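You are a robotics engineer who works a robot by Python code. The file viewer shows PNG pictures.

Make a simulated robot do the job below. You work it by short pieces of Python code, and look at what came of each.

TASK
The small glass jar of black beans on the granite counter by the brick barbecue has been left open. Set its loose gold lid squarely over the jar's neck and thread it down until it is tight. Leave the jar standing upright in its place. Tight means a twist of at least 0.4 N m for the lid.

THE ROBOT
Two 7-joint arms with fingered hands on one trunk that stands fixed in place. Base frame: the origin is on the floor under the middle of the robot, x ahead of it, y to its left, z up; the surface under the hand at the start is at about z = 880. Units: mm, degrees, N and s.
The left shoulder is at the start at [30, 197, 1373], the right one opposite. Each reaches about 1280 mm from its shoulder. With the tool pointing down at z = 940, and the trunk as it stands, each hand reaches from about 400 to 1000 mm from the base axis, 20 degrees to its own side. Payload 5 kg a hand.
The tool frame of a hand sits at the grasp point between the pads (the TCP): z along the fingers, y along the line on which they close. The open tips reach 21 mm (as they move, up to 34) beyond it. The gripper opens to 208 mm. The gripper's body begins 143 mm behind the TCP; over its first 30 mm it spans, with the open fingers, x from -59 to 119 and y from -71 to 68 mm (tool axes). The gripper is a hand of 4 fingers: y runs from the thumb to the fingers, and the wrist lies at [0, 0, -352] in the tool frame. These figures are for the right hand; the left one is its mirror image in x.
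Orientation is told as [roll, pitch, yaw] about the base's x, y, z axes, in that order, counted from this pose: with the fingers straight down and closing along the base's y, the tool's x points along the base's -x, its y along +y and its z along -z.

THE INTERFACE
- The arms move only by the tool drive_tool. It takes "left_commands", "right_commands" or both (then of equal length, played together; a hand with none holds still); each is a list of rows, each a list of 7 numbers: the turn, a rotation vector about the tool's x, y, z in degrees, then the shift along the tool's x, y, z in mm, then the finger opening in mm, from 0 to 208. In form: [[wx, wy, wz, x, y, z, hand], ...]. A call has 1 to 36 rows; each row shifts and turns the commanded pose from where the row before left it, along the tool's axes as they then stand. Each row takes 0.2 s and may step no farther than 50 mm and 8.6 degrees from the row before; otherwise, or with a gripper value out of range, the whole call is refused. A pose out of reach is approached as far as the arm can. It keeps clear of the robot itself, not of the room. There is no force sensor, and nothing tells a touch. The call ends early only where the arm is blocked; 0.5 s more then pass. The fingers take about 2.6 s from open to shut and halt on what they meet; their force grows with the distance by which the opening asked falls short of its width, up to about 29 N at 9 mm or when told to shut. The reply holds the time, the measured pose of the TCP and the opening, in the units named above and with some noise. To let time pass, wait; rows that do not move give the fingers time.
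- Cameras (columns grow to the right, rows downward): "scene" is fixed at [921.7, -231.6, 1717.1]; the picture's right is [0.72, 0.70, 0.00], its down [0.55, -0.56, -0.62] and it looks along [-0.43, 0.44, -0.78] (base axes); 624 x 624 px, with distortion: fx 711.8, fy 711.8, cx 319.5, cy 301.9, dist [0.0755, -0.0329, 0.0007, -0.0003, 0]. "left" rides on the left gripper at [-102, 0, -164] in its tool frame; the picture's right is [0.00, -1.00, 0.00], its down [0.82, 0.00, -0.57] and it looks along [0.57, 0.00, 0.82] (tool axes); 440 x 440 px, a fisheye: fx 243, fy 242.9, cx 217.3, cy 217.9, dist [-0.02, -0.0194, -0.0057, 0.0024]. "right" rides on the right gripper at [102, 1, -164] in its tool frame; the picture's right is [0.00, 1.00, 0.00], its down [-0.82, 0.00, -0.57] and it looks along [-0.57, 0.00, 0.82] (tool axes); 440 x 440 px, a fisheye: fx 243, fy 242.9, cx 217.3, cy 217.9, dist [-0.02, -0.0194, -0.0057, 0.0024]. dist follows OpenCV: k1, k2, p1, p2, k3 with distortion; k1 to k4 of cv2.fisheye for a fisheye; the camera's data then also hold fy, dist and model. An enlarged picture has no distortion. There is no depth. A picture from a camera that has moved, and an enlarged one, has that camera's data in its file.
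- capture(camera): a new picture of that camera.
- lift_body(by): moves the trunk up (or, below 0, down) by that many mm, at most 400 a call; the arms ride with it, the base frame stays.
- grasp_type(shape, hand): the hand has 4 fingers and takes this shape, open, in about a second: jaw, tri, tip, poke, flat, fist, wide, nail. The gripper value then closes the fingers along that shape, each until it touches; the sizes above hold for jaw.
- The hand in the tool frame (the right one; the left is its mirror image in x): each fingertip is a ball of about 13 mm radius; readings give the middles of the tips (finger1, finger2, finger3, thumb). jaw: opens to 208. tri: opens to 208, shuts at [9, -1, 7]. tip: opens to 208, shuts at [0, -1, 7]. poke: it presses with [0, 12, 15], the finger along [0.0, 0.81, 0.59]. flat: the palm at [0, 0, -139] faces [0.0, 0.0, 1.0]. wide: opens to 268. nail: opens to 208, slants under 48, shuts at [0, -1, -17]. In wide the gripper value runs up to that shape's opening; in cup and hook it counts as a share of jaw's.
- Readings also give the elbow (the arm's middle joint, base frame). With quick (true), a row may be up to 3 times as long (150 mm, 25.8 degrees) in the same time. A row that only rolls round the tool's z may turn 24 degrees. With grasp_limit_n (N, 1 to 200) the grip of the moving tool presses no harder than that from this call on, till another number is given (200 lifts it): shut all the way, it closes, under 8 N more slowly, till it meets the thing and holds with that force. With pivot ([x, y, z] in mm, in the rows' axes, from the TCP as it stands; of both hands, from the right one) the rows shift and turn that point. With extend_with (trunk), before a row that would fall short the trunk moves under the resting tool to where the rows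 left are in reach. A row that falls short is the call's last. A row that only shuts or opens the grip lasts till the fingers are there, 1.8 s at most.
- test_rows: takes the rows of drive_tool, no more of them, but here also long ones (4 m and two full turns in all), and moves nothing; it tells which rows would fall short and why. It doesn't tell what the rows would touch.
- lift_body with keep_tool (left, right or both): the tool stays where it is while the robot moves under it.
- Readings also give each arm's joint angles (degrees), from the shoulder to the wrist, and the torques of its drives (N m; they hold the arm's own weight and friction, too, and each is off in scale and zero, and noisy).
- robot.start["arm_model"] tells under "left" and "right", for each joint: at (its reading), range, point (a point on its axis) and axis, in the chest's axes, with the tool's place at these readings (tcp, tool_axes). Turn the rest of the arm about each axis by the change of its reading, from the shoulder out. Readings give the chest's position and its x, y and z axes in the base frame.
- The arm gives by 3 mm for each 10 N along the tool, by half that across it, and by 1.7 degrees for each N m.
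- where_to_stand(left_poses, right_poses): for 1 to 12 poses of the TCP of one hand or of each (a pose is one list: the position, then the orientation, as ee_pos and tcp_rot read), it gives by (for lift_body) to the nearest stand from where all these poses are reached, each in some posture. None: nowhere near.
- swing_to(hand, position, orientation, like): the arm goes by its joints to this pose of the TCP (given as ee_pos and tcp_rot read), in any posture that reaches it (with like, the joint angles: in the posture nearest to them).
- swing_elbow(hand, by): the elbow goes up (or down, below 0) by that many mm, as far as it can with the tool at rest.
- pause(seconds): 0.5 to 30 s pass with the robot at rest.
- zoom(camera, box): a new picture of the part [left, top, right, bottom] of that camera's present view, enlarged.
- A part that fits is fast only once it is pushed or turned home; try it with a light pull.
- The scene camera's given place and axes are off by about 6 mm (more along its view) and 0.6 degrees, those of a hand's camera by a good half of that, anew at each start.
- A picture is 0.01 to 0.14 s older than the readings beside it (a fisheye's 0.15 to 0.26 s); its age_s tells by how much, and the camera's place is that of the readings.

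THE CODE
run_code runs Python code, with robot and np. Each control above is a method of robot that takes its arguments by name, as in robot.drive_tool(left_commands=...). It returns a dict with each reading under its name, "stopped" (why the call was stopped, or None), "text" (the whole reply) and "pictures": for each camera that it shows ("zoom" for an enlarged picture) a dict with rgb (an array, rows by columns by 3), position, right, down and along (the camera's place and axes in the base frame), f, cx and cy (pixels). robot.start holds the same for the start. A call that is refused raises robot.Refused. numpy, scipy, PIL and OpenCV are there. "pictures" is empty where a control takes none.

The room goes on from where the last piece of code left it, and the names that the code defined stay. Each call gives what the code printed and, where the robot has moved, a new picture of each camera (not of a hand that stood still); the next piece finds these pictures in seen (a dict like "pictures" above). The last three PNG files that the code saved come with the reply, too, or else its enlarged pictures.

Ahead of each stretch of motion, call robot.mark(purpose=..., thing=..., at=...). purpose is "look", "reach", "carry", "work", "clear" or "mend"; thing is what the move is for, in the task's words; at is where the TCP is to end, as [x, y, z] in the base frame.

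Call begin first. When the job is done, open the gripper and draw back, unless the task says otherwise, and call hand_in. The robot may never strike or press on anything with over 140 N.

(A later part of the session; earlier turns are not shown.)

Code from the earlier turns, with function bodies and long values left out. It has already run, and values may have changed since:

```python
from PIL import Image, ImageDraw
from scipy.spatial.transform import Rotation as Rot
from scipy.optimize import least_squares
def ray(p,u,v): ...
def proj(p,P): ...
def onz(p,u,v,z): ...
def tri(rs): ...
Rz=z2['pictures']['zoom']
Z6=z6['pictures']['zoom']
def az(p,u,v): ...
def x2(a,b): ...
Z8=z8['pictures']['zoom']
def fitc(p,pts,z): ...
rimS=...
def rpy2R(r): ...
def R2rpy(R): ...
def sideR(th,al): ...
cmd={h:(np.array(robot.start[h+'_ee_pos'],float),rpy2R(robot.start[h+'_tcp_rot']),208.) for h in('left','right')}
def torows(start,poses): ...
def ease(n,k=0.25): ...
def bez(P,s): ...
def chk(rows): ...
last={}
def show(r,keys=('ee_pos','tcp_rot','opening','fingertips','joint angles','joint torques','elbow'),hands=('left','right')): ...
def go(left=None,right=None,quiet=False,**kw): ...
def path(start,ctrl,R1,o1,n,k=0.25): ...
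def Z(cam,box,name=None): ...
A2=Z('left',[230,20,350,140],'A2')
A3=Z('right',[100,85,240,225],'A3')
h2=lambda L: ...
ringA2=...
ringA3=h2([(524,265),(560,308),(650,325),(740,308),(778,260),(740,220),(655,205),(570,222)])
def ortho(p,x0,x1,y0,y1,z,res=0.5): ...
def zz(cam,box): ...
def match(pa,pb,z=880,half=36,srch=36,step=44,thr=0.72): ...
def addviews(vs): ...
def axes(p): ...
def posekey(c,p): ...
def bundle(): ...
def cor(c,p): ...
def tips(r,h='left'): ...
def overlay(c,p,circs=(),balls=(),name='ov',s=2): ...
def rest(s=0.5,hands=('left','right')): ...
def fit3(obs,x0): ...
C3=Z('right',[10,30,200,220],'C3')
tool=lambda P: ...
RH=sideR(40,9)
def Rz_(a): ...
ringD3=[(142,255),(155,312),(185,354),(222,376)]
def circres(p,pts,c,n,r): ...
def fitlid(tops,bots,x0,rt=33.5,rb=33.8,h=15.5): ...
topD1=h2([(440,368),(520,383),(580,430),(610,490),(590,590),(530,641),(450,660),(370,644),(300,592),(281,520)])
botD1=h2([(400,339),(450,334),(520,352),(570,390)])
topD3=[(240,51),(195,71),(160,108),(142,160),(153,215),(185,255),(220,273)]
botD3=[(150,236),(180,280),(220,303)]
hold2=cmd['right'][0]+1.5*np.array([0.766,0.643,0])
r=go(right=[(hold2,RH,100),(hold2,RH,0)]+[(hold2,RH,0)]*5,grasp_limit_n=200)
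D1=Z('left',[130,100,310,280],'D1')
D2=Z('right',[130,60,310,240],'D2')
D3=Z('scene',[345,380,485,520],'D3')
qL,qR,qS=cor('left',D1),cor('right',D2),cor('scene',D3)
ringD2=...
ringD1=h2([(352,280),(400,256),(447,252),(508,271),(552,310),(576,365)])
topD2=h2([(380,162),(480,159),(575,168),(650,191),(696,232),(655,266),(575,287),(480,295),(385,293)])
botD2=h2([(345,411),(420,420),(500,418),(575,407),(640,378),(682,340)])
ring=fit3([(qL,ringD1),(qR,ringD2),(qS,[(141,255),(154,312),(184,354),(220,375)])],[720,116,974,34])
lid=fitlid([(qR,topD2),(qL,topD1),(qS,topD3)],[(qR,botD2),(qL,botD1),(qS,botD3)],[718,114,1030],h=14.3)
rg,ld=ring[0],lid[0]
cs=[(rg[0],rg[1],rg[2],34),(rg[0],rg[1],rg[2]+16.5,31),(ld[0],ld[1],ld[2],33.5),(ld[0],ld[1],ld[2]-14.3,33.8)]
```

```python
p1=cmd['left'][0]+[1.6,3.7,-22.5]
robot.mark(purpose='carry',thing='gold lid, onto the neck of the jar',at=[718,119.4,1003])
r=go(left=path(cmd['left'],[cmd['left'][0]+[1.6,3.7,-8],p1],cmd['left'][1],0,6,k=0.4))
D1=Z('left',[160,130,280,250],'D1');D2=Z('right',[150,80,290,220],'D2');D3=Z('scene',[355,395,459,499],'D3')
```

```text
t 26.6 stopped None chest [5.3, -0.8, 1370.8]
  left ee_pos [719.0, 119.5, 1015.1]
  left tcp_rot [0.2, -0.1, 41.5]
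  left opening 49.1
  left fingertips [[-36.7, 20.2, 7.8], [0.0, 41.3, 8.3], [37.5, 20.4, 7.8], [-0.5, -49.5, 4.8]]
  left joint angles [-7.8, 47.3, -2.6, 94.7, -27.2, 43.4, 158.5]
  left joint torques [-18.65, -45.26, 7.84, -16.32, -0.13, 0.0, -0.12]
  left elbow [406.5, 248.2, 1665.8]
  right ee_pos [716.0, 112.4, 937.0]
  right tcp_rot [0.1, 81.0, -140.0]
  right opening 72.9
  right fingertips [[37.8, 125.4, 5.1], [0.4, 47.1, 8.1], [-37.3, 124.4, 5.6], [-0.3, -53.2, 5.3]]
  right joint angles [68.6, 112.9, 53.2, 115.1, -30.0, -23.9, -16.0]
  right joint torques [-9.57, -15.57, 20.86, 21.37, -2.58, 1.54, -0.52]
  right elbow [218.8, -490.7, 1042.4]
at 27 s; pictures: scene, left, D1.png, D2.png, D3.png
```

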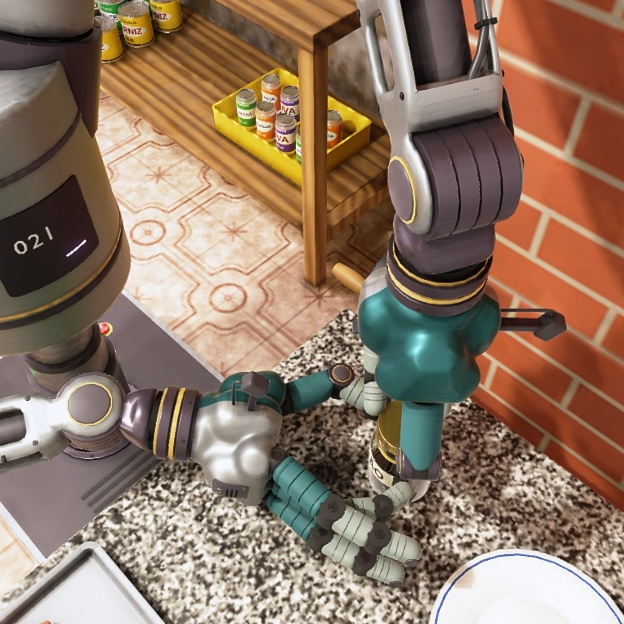

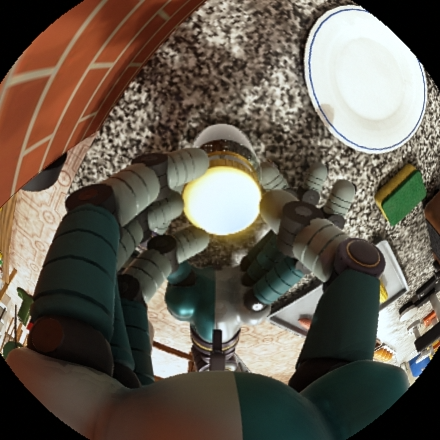

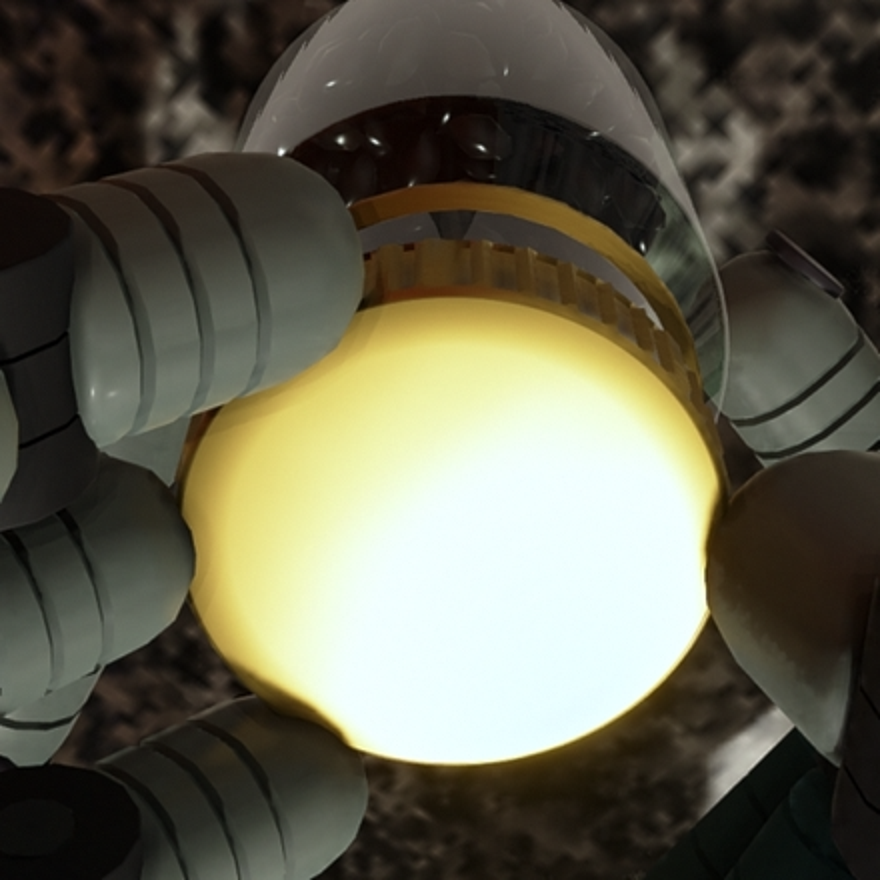

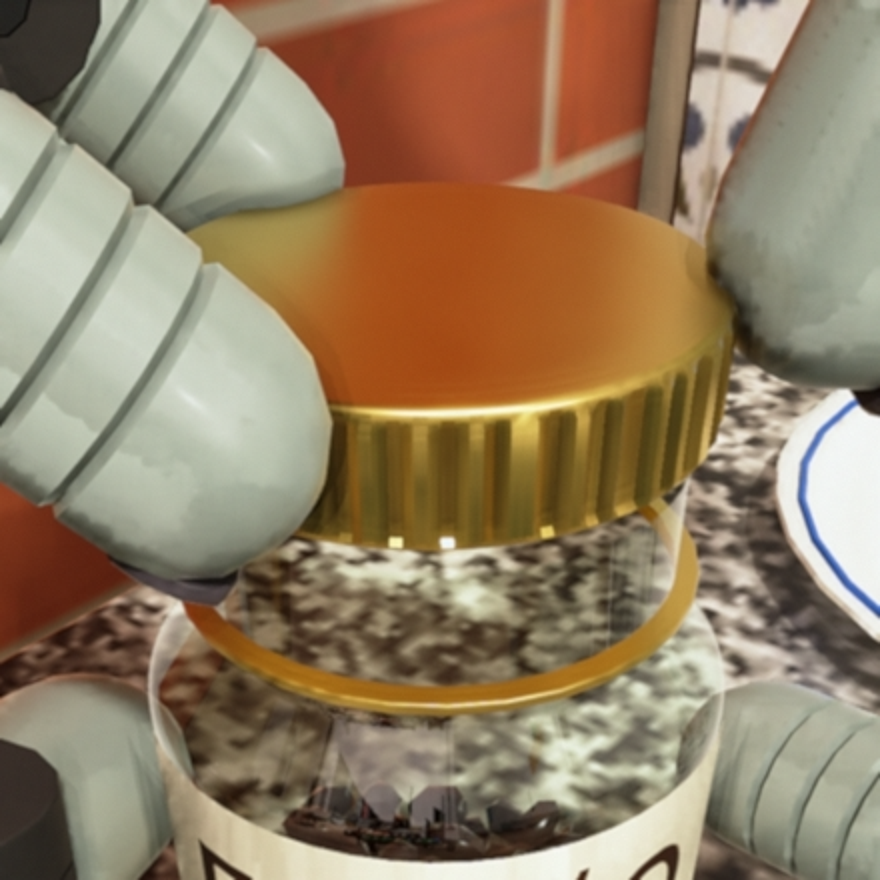

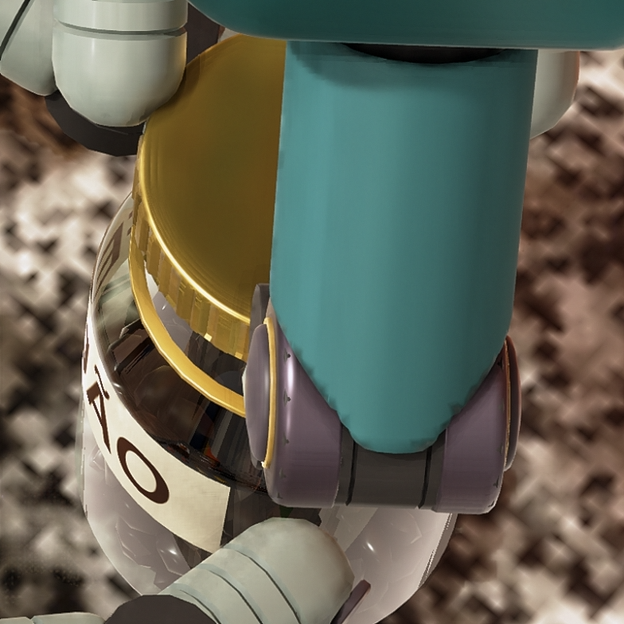

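```python
qL,qR,qS=cor('left',D1),cor('right',D2),cor('scene',D3)
ringD2=h2([(188,620),(240,668),(330,704),(435,716),(540,702),(630,664),(685,612),(698,565),(685,525)])
ringD1=h2([(352,205),(410,187),(465,183),(540,195),(610,230),(665,287),(695,350)])
ringD3=[(131,270),(137,315),(160,362),(200,398),(243,417)]
topD2=h2([(200,227),(350,188),(450,182),(560,192),(660,222),(710,256),(730,305),(690,355),(600,395),(520,410),(430,417),(340,413)])
botD2=h2([(305,536),(400,548),(480,547),(560,533),(640,509),(700,465)])
topD1=h2([(370,307),(450,295),(540,309),(630,355),(695,430),(700,630),(640,700),(550,750),(460,765),(360,752),(225,665),(183,510),(205,430)])
botD1=h2([(368,254),(450,239),(540,252),(620,293)])
topD3=[(240,36),(195,60),(150,115),(138,170),(148,225),(185,280),(240,320)]
botD3=[(140,255),(170,308),(205,340),(243,360)]
ring=fit3([(qL,ringD1),(qR,ringD2),(qS,ringD3)],[720,116,974,34]);print('ring',ring)
lid=fitlid([(qR,topD2),(qL,topD1),(qS,topD3)],[(qR,botD2),(qL,botD1),(qS,botD3)],[718,114,1005],h=14);print('lid',lid)
print('R only',fitlid([(qR,topD2)],[(qR,botD2)],[718,114,1005],h=14),fitc(qR,ringD2,971.5))
print('L+S',fitlid([(qL,topD1),(qS,topD3)],[(qL,botD1),(qS,botD3)],[718,114,1005],h=14),fit3([(qL,ringD1),(qS,ringD3)],[720,116,974,34]))
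print(cmd['left'][0])
```

```text
ring (array([720.63, 116.21, 970.97,  33.59]), np.float64(1.3))
lid (array([ 720.14,  116.57, 1006.  ,   -0.14,   -0.79,   13.76]), np.float64(1.03))
R only (array([ 721.23,  118.08, 1005.3 ,    0.35,   -0.66,   14.11]), np.float64(0.32)) (array([720.03, 116.62,  34.  ]), np.float64(0.45))
L+S (array([ 720.43,  116.42, 1006.83,    0.14,   -2.57,   14.26]), np.float64(0.89)) (array([721.59, 115.51, 970.5 ,  32.92]), np.float64(0.55))
[ 720.64  121.78 1013.51]
at 27 s; pictures: none, as the robot has not moved
```

```python
p1=cmd['left'][0]+[0,-0.3,-13]
r=go(left=path(cmd['left'],[p1],cmd['left'][1],0,6,k=0.3)+[(p1,cmd['left'][1],0)])
print(cmd['left'][0])
D1=Z('left',[160,130,280,250],'D1');D2=Z('right',[150,80,290,220],'D2');D3=Z('scene',[355,395,459,499],'D3')
```

```text
t 28.1 stopped None chest [5.0, -0.8, 1370.9]
  left ee_pos [718.9, 118.5, 1003.3]
  left tcp_rot [0.3, -0.2, 41.5]
  left opening 49.1
  left fingertips [[-36.7, 20.2, 7.8], [0.0, 41.3, 8.3], [37.5, 20.4, 7.8], [-0.5, -48.6, 4.6]]
  left joint angles [-8.0, 48.4, -3.0, 94.4, -27.3, 42.5, 158.6]
  left joint torques [-19.32, -43.39, 8.55, -14.98, 0.39, -0.38, -0.08]
  left elbow [414.8, 246.3, 1659.0]
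  right ee_pos [716.0, 112.0, 937.0]
  right tcp_rot [-0.3, 80.9, -140.4]
  right opening 72.9
  right fingertips [[37.8, 125.4, 5.1], [0.4, 47.1, 8.1], [-37.3, 124.4, 5.6], [-0.3, -53.2, 5.3]]
  right joint angles [68.7, 112.9, 53.2, 115.1, -30.0, -23.9, -15.9]
  right joint torques [-11.18, -15.75, 20.07, 22.74, -2.59, 1.74, -0.4]
  right elbow [218.8, -490.7, 1042.4]
[ 720.64  121.48 1000.51]
at 28 s; pictures: scene, left, D1.png, D2.png, D3.png
```

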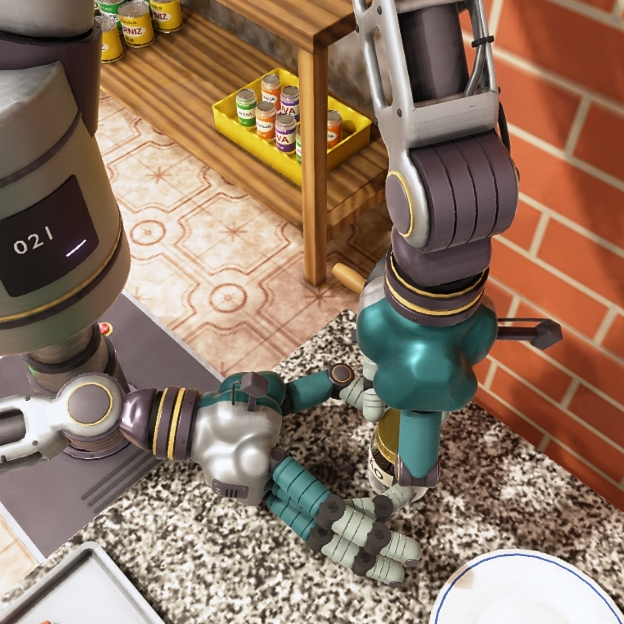

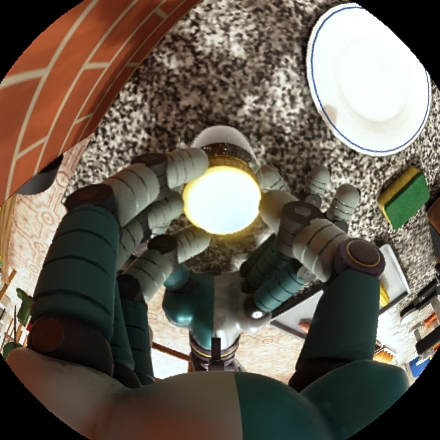

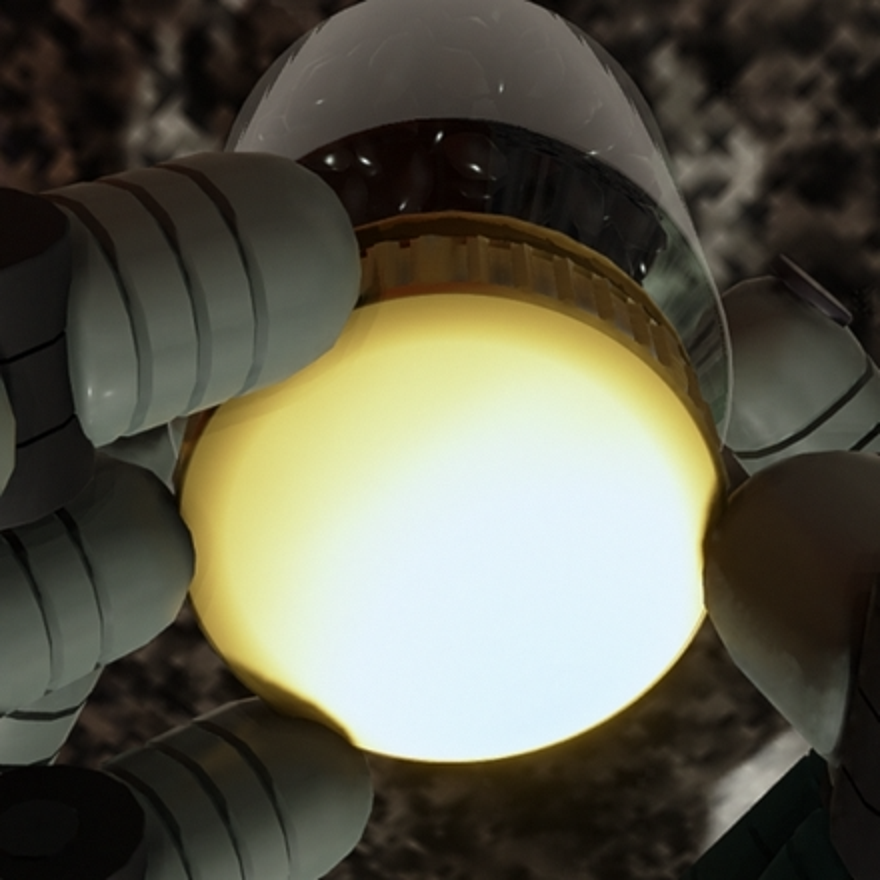

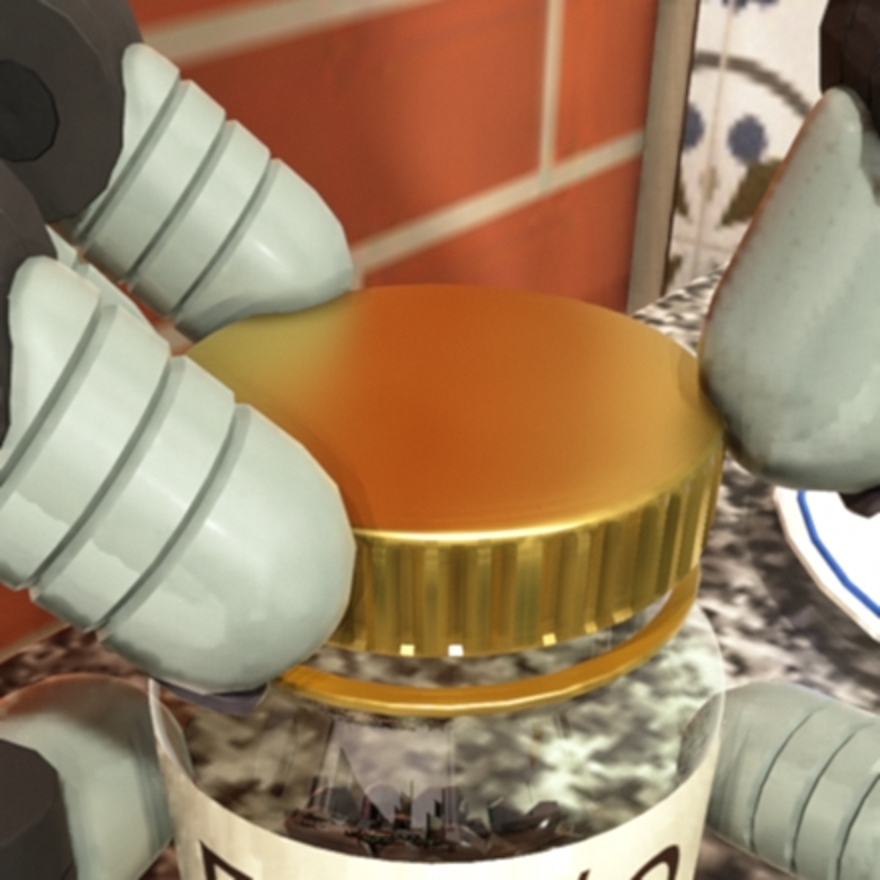

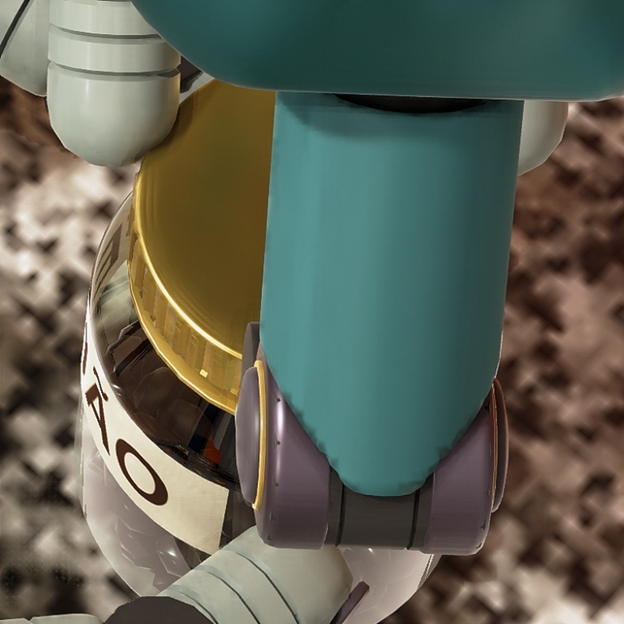

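```python
lidoff=np.array([0.4,-2.3,0])
turned=0
def screw(deg,dz,n,k=0.15,o=0):
    p,R,_=cmd['left'];c=p+R@lidoff;out=[]
    for s in ease(n,k):
        Q=Rz_(-deg*s)@R;out.append((c+[0,0,-dz*s]-Q@lidoff,Q,o))
    return out
def rep(r):
    print('t',r['time'],r['stopped'],'turned',turned)
    print(' L',r['left_ee_pos'],r['left_tcp_rot'],'cmd',cmd['left'][0],R2rpy(cmd['left'][1]),'d',np.array(r['left_ee_pos'])-cmd['left'][0])
    print('  open',r['left_opening'],r['left_fingertips'],'\n  q',r['left_joint angles'],'tq',r['left_joint torques'])
    print(' R',r['right_ee_pos'],r['right_tcp_rot'],r['right_opening'],r['right_fingertips'][1],r['right_fingertips'][3],'tq',r['right_joint torques'])
robot.mark(purpose='work',thing='gold lid (thread it down clockwise)',at=[719,117,998])
r=go(left=screw(120,3.0,17),quiet=True);turned+=120;rep(r)
D1=Z('left',[160,130,280,250],'D1');D2=Z('right',[150,100,290,240],'D2');D3=Z('scene',[355,395,459,499],'D3')
```

```text
t 32.2 stopped in row 15 (left hand): the arm was blocked; the commanded pose is now the measured one turned 120
 L [724.3, 119.5, 1004.7] [0.4, 0.2, -52.7] cmd [724.21 119.59 997.51] [  0.2   0.  -78. ] d [ 0.09 -0.09  7.19]
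  open 48.2 [[-36.8, 20.6, 8.1], [0.0, 41.3, 8.3], [37.7, 19.6, 7.1], [-0.5, -48.6, 4.6]] 
  q [3.9, 49.4, 14.1, 93.9, -43.7, 48.4, 75.6] tq [-19.71, -45.59, 13.27, -13.96, -0.03, -0.55, -0.05]
 R [717.5, 110.7, 938.8] [-2.3, 81.1, -142.6] 72.5 [-0.2, 47.1, 8.0] [-0.3, -53.2, 5.3] tq [-10.43, -15.91, 19.59, 22.21, -2.09, 1.71, -0.48]
at 32 s; pictures: scene, left, D1.png, D2.png, D3.png
```

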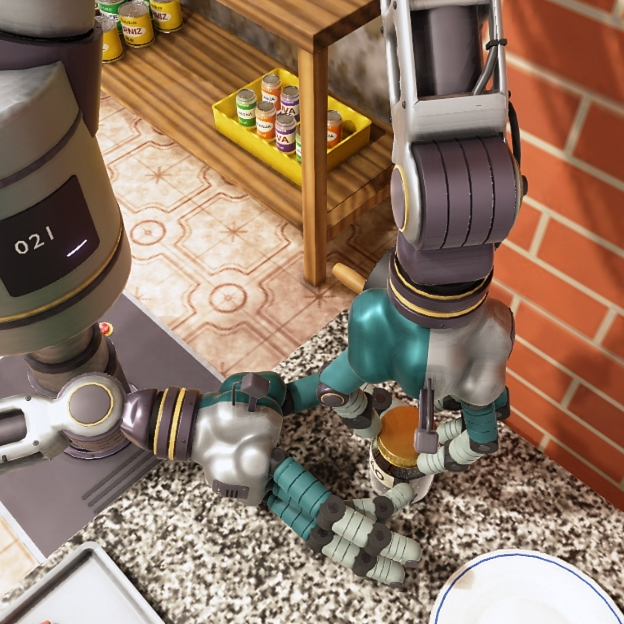

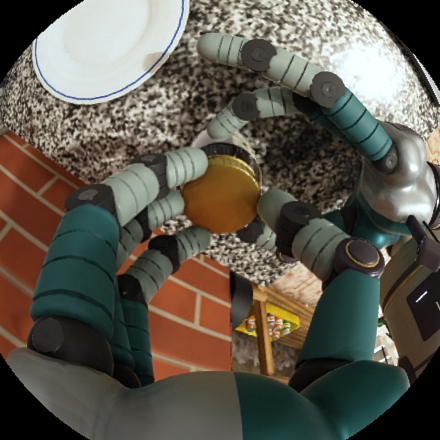

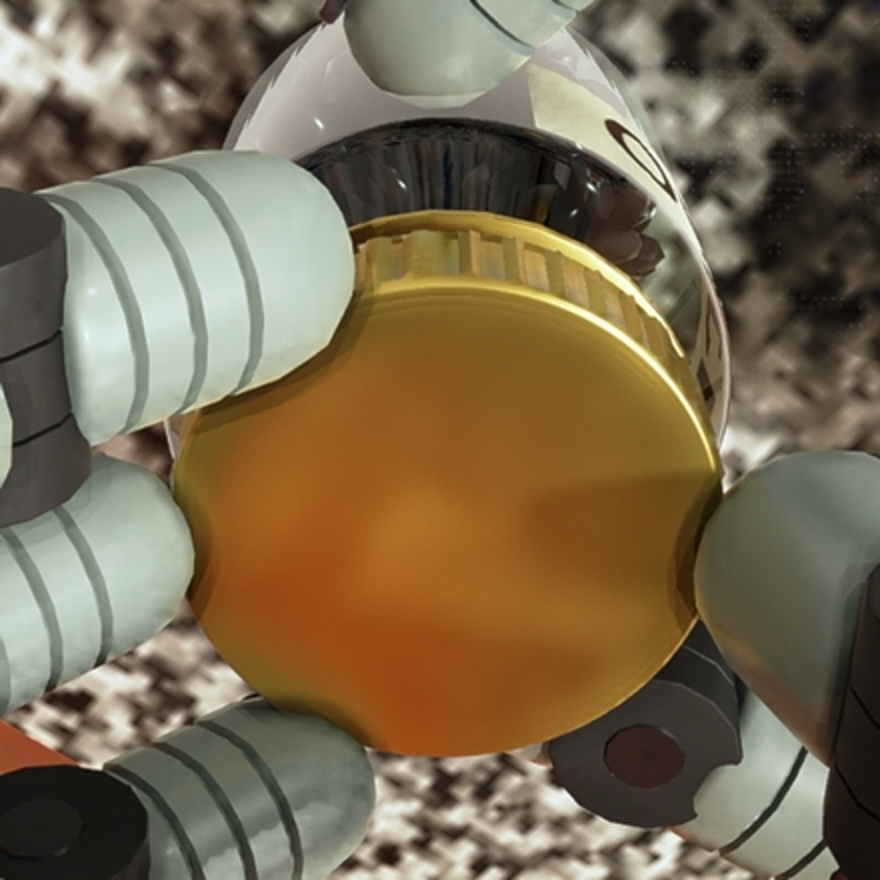

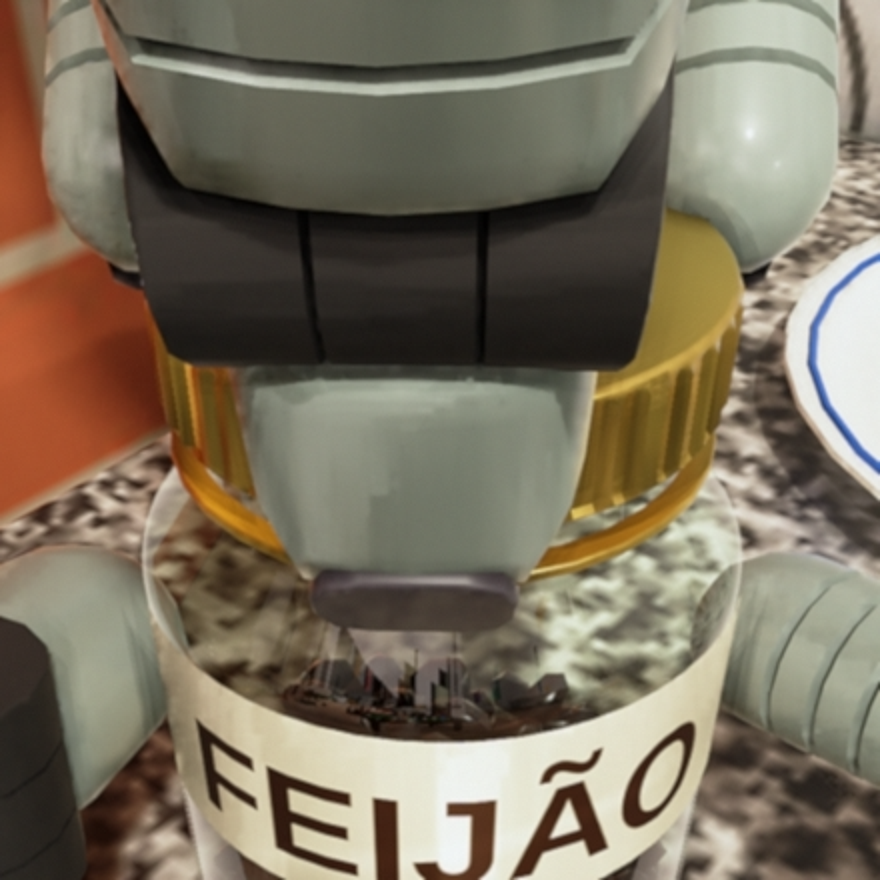

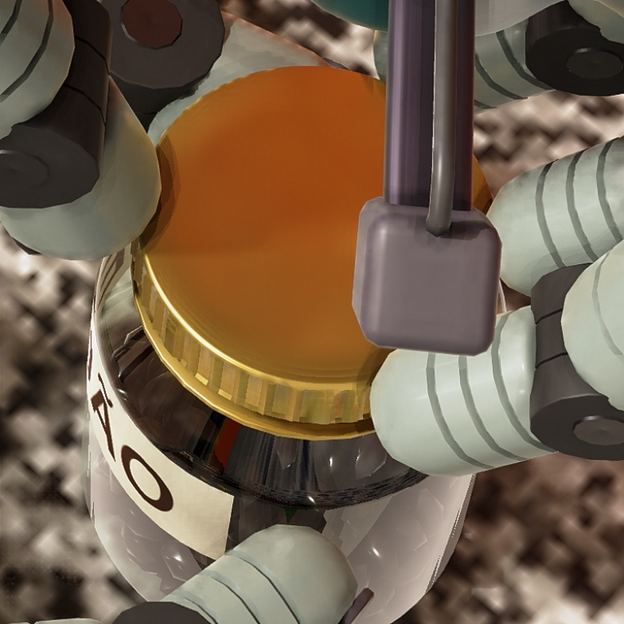

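```python
print(r['text'])
turned=94
cmd['left']=(np.array(r['left_ee_pos']),rpy2R(r['left_tcp_rot']),0)
print(robot.test_rows(left_commands=torows(cmd['left'],screw(200,3,30)))['text'])
C1=Z('scene',[200,280,460,540],'C1');C2=Z('left',[250,80,440,270],'C2')
Image.fromarray(robot.capture(camera='right')['pictures']['right']['rgb']).resize((880,880),Image.BICUBIC).save('C3.png')
```

```text
time: 32.2
left_ee_pos: [724.3, 119.5, 1004.7]
left_tcp_rot: [0.4, 0.2, -52.7]
left_opening: 48.2
left_shape: jaw
left_fingertips: [[-36.8, 20.6, 8.1], [0.0, 41.3, 8.3], [37.7, 19.6, 7.1], [-0.5, -48.6, 4.6]]
left_joint angles: [3.9, 49.4, 14.1, 93.9, -43.7, 48.4, 75.6]
left_joint torques: [-19.71, -45.59, 13.27, -13.96, -0.03, -0.55, -0.05]
left_elbow: [420.0, 307.0, 1629.6]
right_ee_pos: [717.5, 110.7, 938.8]
right_tcp_rot: [-2.3, 81.1, -142.6]
right_opening: 72.5
right_shape: tip
right_fingertips: [[37.8, 125.4, 5.1], [-0.2, 47.1, 8.0], [-37.3, 124.4, 5.6], [-0.3, -53.2, 5.3]]
right_joint angles: [69.0, 113.1, 53.3, 115.2, -30.2, -23.8, -15.8]
right_joint torques: [-10.43, -15.91, 19.59, 22.21, -2.09, 1.71, -0.48]
right_elbow: [217.2, -489.2, 1041.3]
left joints allow a turn about the tool's z of: [260.0, -170.0]
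trunk travel left (down, up): [-225.0, 265.0]
chest position: [6.6, 1.3, 1370.9]
chest axes: [[1.0, 0.0004, -0.0038], [-0.0004, 1.0, 0.0001], [0.0038, -0.0001, 1.0]]
stopped in row 15 (left hand): the arm was blocked; the commanded pose is now the measured one
every row is in reach
left fingertips at the last pose, as now bent (base frame): [[688.0, 147.0, 993.0], [680.0, 106.0, 993.0], [712.0, 77.0, 993.0], [765.0, 132.0, 996.0]]
at 32 s; pictures: scene, C1.png, C2.png, C3.png
```

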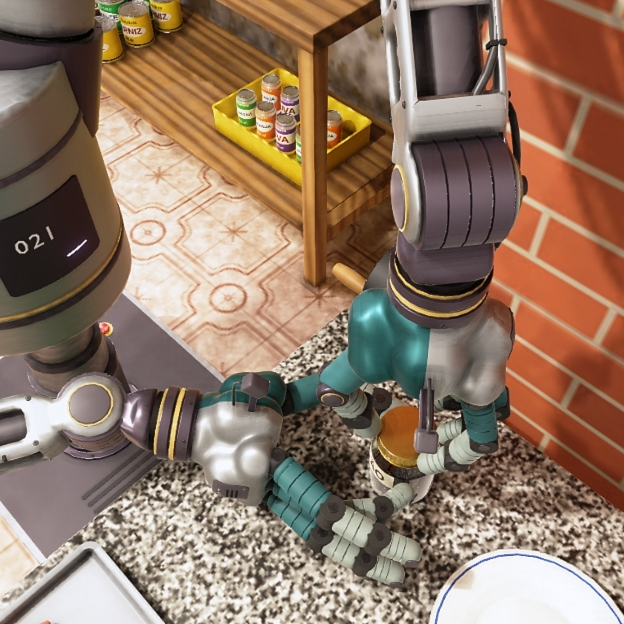

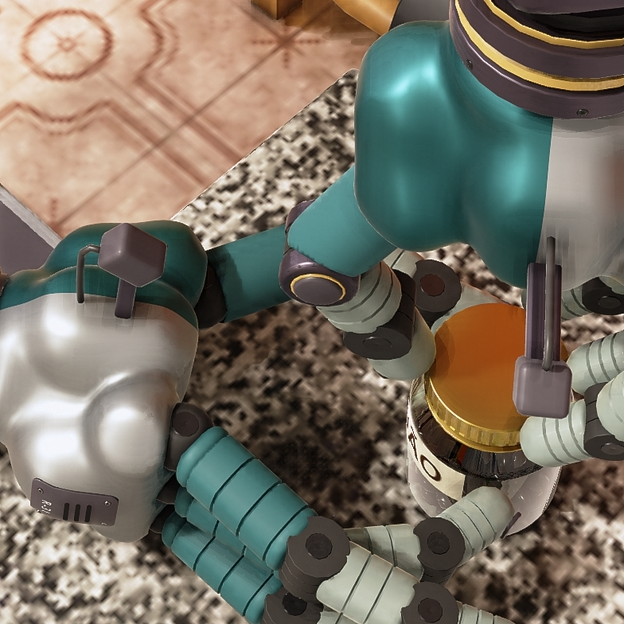

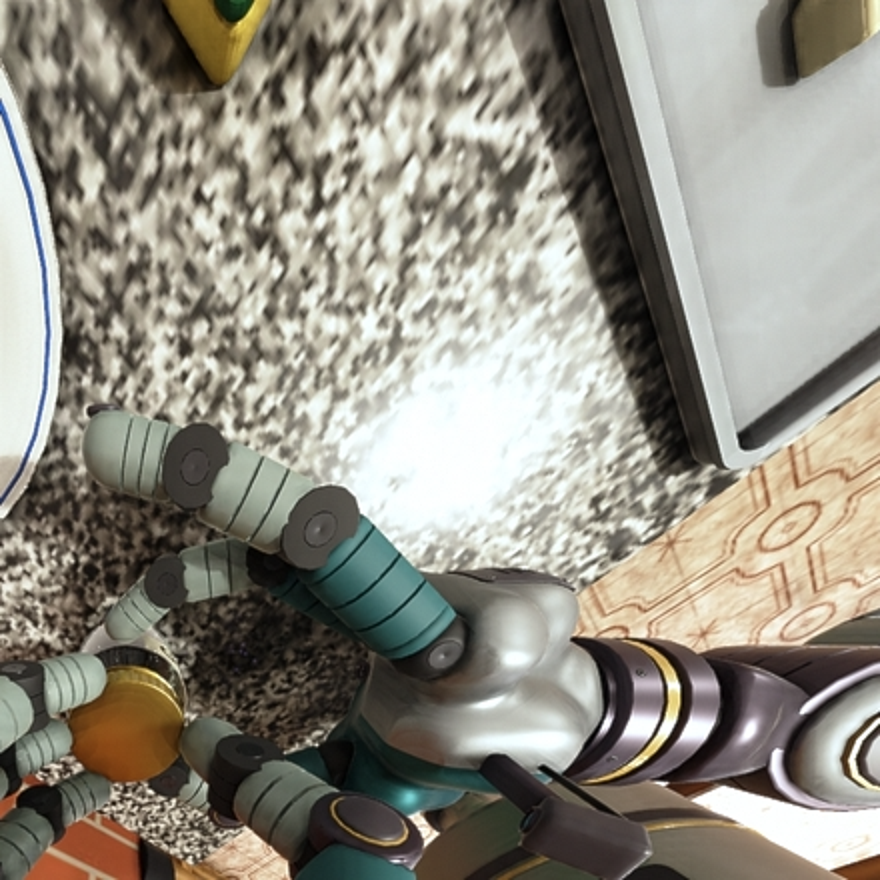

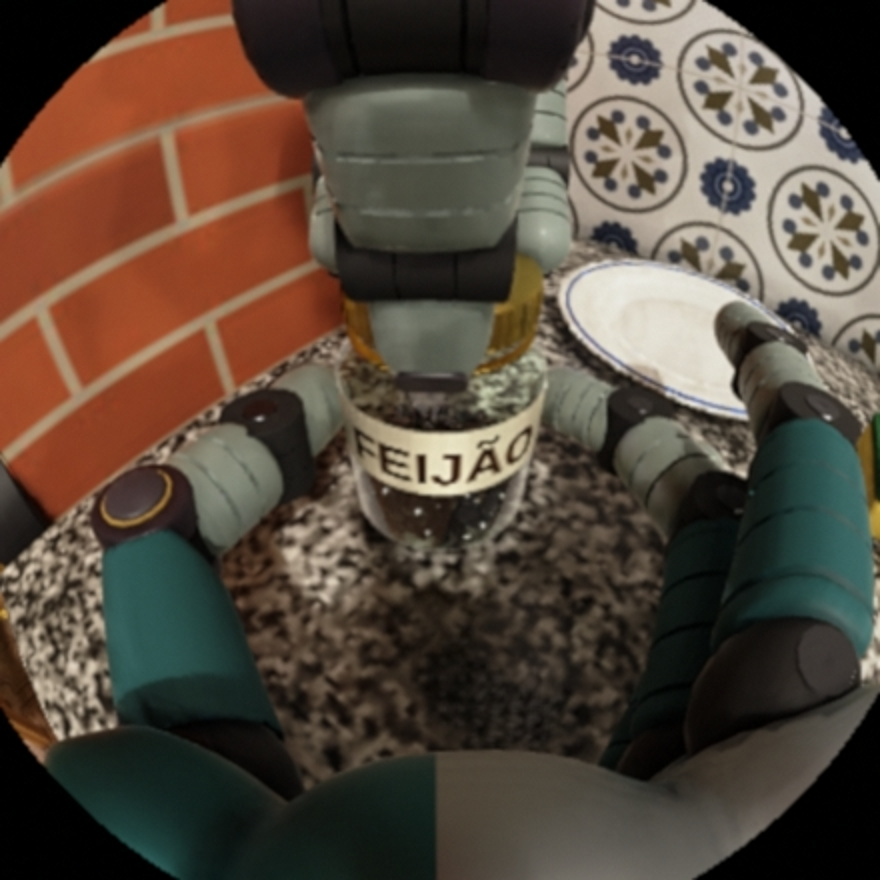

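```python
r=robot.pause(seconds=0.5);last.update(r);print(r['text'])
def fk(h,q,r):
    m=robot.start['arm_model'][h];T=np.eye(4);pts=[];axs=[]
    for a0,p,ax,a in zip(m['at'],m['point'],m['axis'],q):
        p=np.array(p);ax=np.array(ax)/np.linalg.norm(ax)
        pts.append(T[:3,:3]@p+T[:3,3]);axs.append(T[:3,:3]@ax)
        Rj=Rot.from_rotvec(ax*(a-a0),degrees=True).as_matrix();J=np.eye(4);J[:3,:3]=Rj;J[:3,3]=p-Rj@p;T=T@J
    pts.append(T[:3,:3]@m['tcp']+T[:3,3])
    C=np.array(r['chest axes']).T
    return np.array(pts)@C.T+r['chest position'],np.array(axs)@C.T,C@T[:3,:3]@np.array(m['tool_axes']).T
P,AX,Q=fk('left',r['left_joint angles'],r);print(P,AX,R2rpy(Q),sep='\n')
q6,qz=cor('scene',Z6),cor('right',Rz)
print('corner',x2(az(q6,300,465),az(qz,260,253)),x2(az(q6,356,0),az(qz,435,212)),x2(az(q6,330,220),az(cor('right',C3),*h2([(130,170)])[0])))
print('back 45, on again:',robot.test_rows(left_commands=[[0,0,-7.5,0,0,0,0]]*8+[[0,0,7.5,0,0,0,0]]*26)['text'])
C1=Z('scene',[350,0,560,210],'C1')
```

```text
time: 32.7
left_ee_pos: [724.5, 119.5, 1005.0]
left_tcp_rot: [0.1, 0.1, -52.8]
left_opening: 48.3
left_shape: jaw
left_fingertips: [[-36.8, 20.6, 8.1], [0.0, 41.3, 8.3], [37.7, 19.6, 7.1], [-0.5, -48.6, 4.6]]
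left_joint angles: [4.1, 49.5, 14.3, 93.7, -43.5, 48.6, 75.2]
left_joint torques: [-19.01, -45.38, 13.92, -14.5, -0.01, -0.36, -0.07]
left_elbow: [419.8, 307.8, 1625.0]
right_ee_pos: [717.4, 110.5, 938.8]
right_tcp_rot: [-2.8, 81.2, -143.0]
right_opening: 72.5
right_shape: tip
right_fingertips: [[37.8, 125.4, 5.1], [-0.2, 47.1, 8.0], [-37.3, 124.4, 5.6], [-0.3, -53.2, 5.3]]
right_joint angles: [68.9, 113.2, 53.3, 115.1, -30.2, -23.8, -15.8]
right_joint torques: [-11.52, -15.42, 18.89, 21.91, -2.17, 1.23, -0.69]
right_elbow: [217.2, -489.2, 1041.3]
trunk travel left (down, up): [-225.0, 265.0]
chest position: [5.0, 0.1, 1371.1]
chest axes: [[1.0, 0.0, -0.0038], [0.0, 1.0, 0.0002], [0.0038, -0.0002, 1.0]]
[[  30.67  135.43 1205.73]
 [  30.8   196.3  1372.94]
 [ 139.73  235.55 1457.71]
 [ 421.68  308.09 1628.84]
 [ 540.11  253.9  1559.13]
 [ 718.71  116.23 1360.75]
 [ 719.03  116.66 1290.75]
 [ 720.5   118.15 1008.56]]
[[ 0.    0.34  0.94]
 [-0.07  0.94 -0.34]
 [-0.76 -0.27 -0.59]
 [ 0.09  0.85 -0.51]
 [-0.59  0.46  0.66]
 [ 0.62  0.79  0.01]
 [-0.01 -0.01  1.  ]]
[  0.42   0.07 -52.79]
corner [536.97 325.76] [542.85 314.13] [542.6  316.19]
back 45, on again: every row is in reach
left fingertips at the last pose, as now bent (base frame): [[684.0, 103.0, 995.0], [718.0, 78.0, 995.0], [758.0, 95.0, 996.0], [730.0, 166.0, 999.0]]
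at 33 s; pictures: scene, C1.png
```

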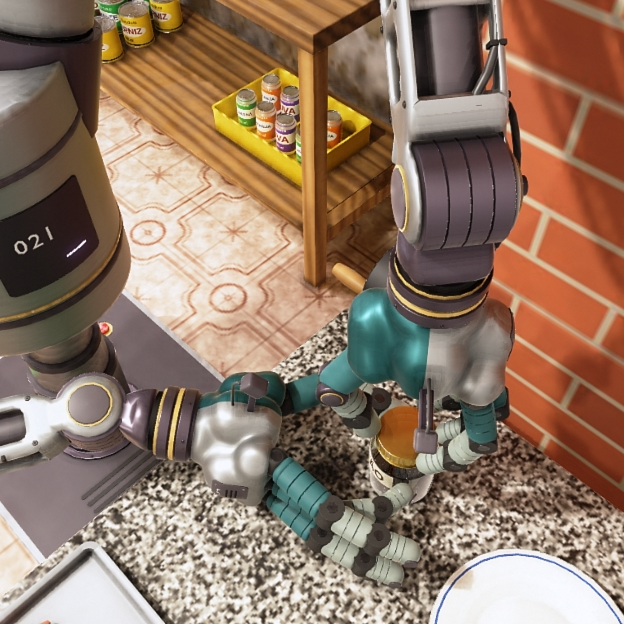

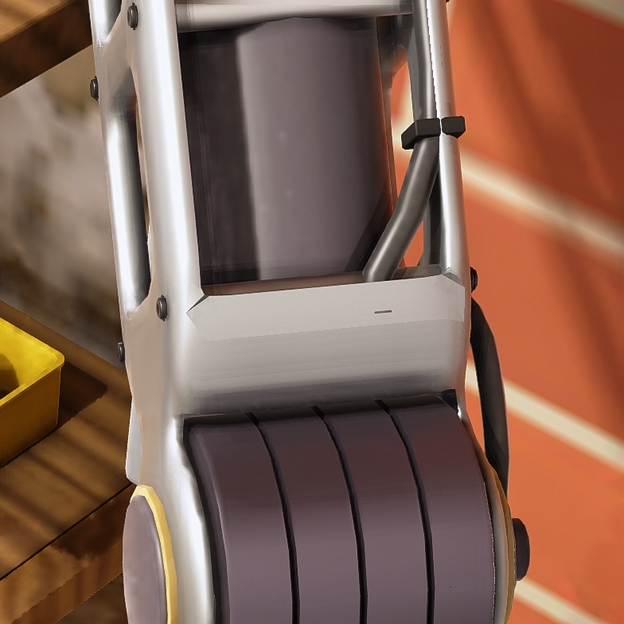

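```python
CORNER=np.array([540,316.])
def clear(P,AX):
    ts=np.linspace(0,1,30)[:,None]
    pts=np.vstack([P[3]+(P[4]-P[3])*ts,P[4]+(P[5]-P[4])*ts])[:,:2]
    d=np.maximum(CORNER-pts,0);return np.hypot(*d.T).min().round(1)
print('before',clear(P,AX))
robot.mark(purpose='mend',thing='left elbow, away from the barbecue (hand stays on the gold lid)',at=r['left_ee_pos'])
r=robot.swing_elbow(hand='left',by=44);last.update(r);print(r['text'])
P,AX,Q=fk('left',r['left_joint angles'],r);print('after',clear(P,AX))
D1=Z('left',[160,130,280,250],'D1');D2=Z('right',[150,100,290,240],'D2');D3=Z('scene',[355,395,459,499],'D3')
```

```text
before 56.4
time: 34.4
left_ee_pos: [723.2, 117.9, 1004.8]
left_tcp_rot: [0.1, 0.1, -52.6]
left_opening: 48.3
left_shape: jaw
left_fingertips: [[-36.5, 20.3, 8.3], [-0.3, 40.2, 7.8], [36.5, 17.9, 8.3], [-0.5, -48.6, 4.6]]
left_joint angles: [-16.0, 49.6, -14.7, 93.7, -13.9, 40.5, 54.4]
left_joint torques: [-19.61, -43.49, 4.68, -16.04, 0.26, -0.15, 0.0]
left_elbow: [407.5, 202.9, 1667.3]
right_ee_pos: [716.5, 111.1, 938.4]
right_tcp_rot: [-2.5, 81.2, -142.9]
right_opening: 72.5
right_shape: tip
right_fingertips: [[37.8, 125.4, 5.1], [-0.2, 47.1, 8.0], [-37.3, 124.4, 5.6], [-0.3, -53.2, 5.3]]
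right_joint angles: [69.0, 113.3, 53.3, 115.0, -30.4, -23.7, -15.8]
right_joint torques: [-10.54, -15.35, 19.34, 21.9, -2.07, 1.24, -0.48]
right_elbow: [218.1, -490.0, 1042.0]
trunk travel left (down, up): [-225.0, 265.0]
chest position: [5.4, -0.8, 1371.6]
chest axes: [[1.0, 0.0, -0.0036], [0.0, 1.0, 0.0005], [0.0036, -0.0005, 1.0]]
after 141.2
at 34 s; pictures: scene, D1.png, D2.png, D3.png
```

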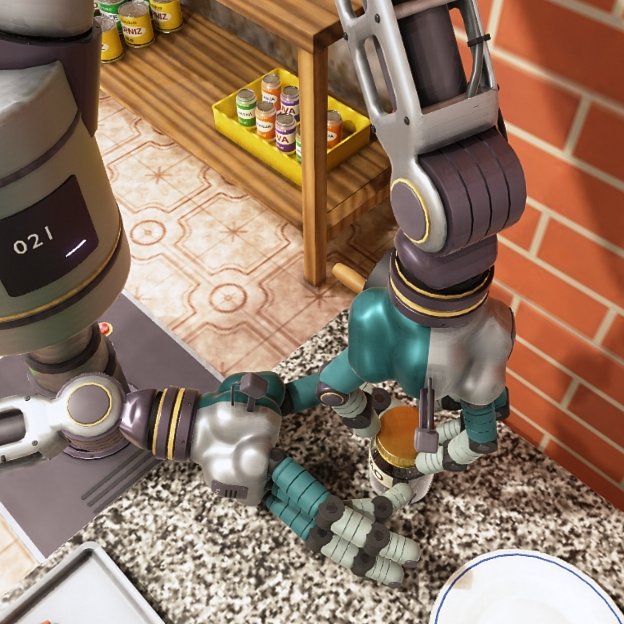

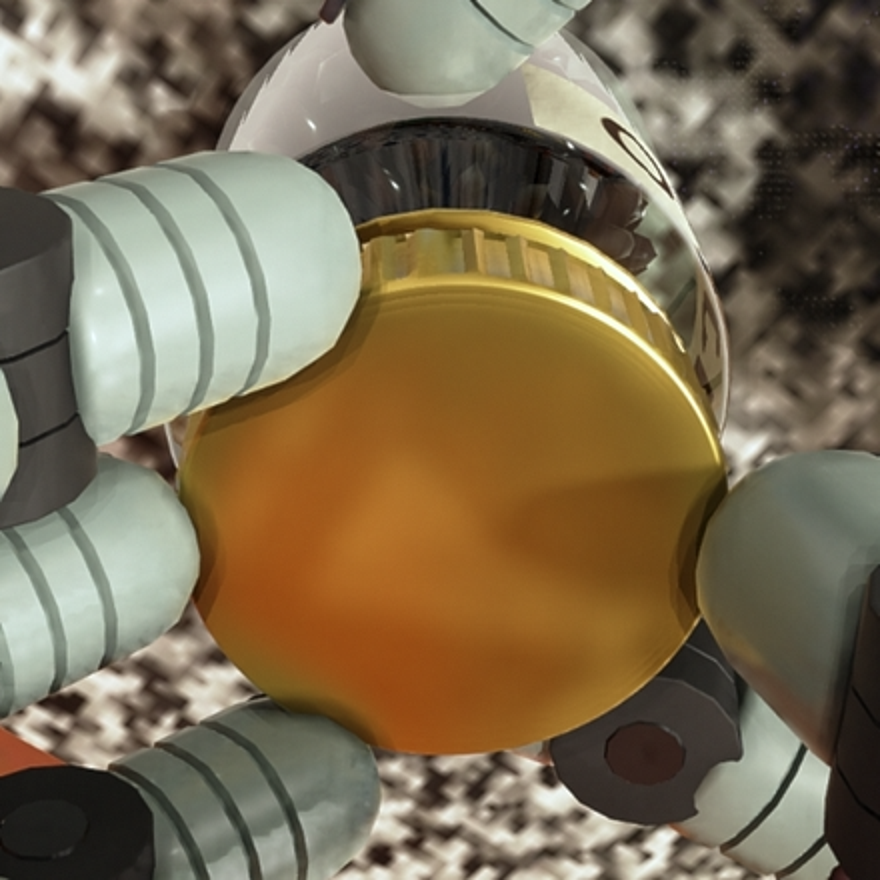

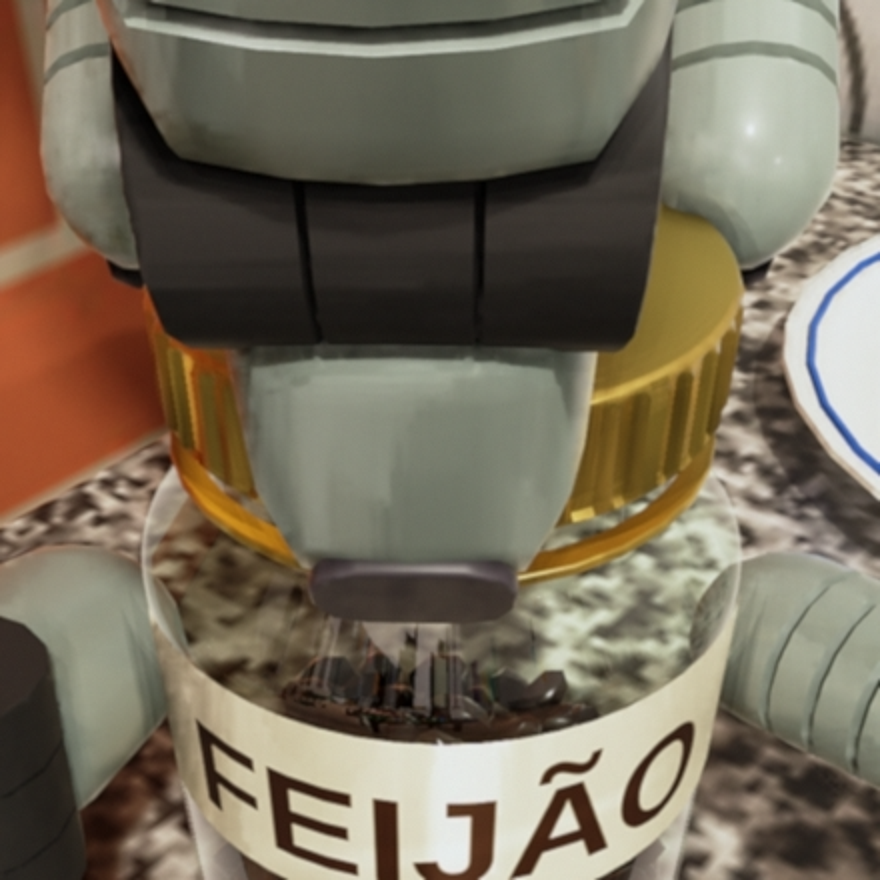

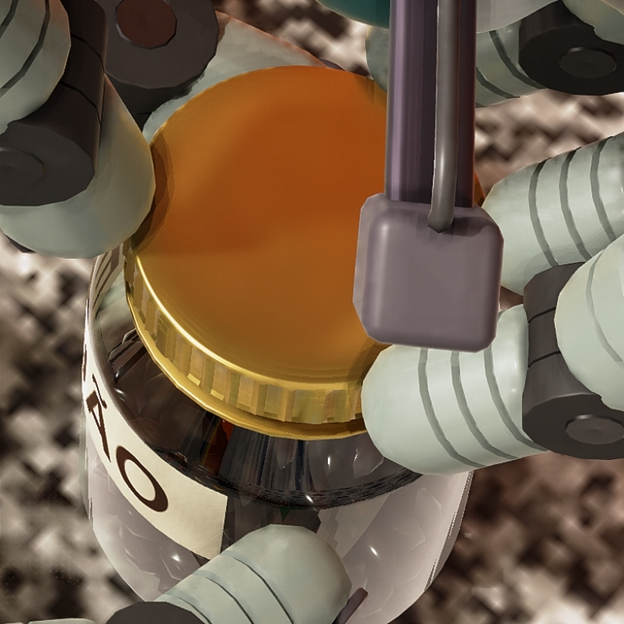

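```python
def state(r):
    P,AX,Q=fk('left',r['left_joint angles'],r);c=clear(P,AX)
    print('  elbow',r['left_elbow'],'clear',c);return c
robot.mark(purpose='work',thing='gold lid (thread it down clockwise)',at=[719,115,1001])
pl=screw(50,5.0,8)
pr_=cmd['right']
pr=[(pr_[0]+[0,0,-1.5*s],pr_[1],0) for s in ease(8)]
r=go(left=pl,right=pr,quiet=True);turned+=50;rep(r);c=state(r)
if not r['stopped'] and c>112 and abs(r['left_joint torques'][6])<0.45:
    r=go(left=screw(45,0.5,7),quiet=True);turned+=45;rep(r);c=state(r)
D1=Z('left',[160,130,280,250],'D1');D2=Z('right',[150,100,290,240],'D2');D3=Z('scene',[355,395,459,499],'D3')
```

```text
t 36.5 None turned 144
 L [724.7, 116.5, 1003.1] [0.1, 0.3, -102.7] cmd [724.38 117.53 999.7 ] [   0.4    0.2 -102.7] d [ 0.32 -1.03  3.4 ]
  open 47.9 [[-36.5, 20.3, 8.3], [0.4, 41.0, 7.6], [36.5, 19.9, 8.0], [-0.5, -48.6, 4.6]] 
  q [-8.0, 48.8, -3.0, 93.5, -27.0, 42.7, 14.0] tq [-18.68, -38.96, 8.4, -12.31, 0.89, -0.22, -0.11]
 R [716.3, 111.4, 938.1] [-0.8, 81.3, -141.1] 72.5 [-0.2, 47.1, 8.0] [-0.3, -53.2, 5.3] tq [-10.37, -18.99, 18.07, 18.25, -1.96, 0.71, -0.32]
  elbow [413.6, 247.2, 1653.5] clear 106.4
at 36 s; pictures: scene, left, D1.png, D2.png, D3.png
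```

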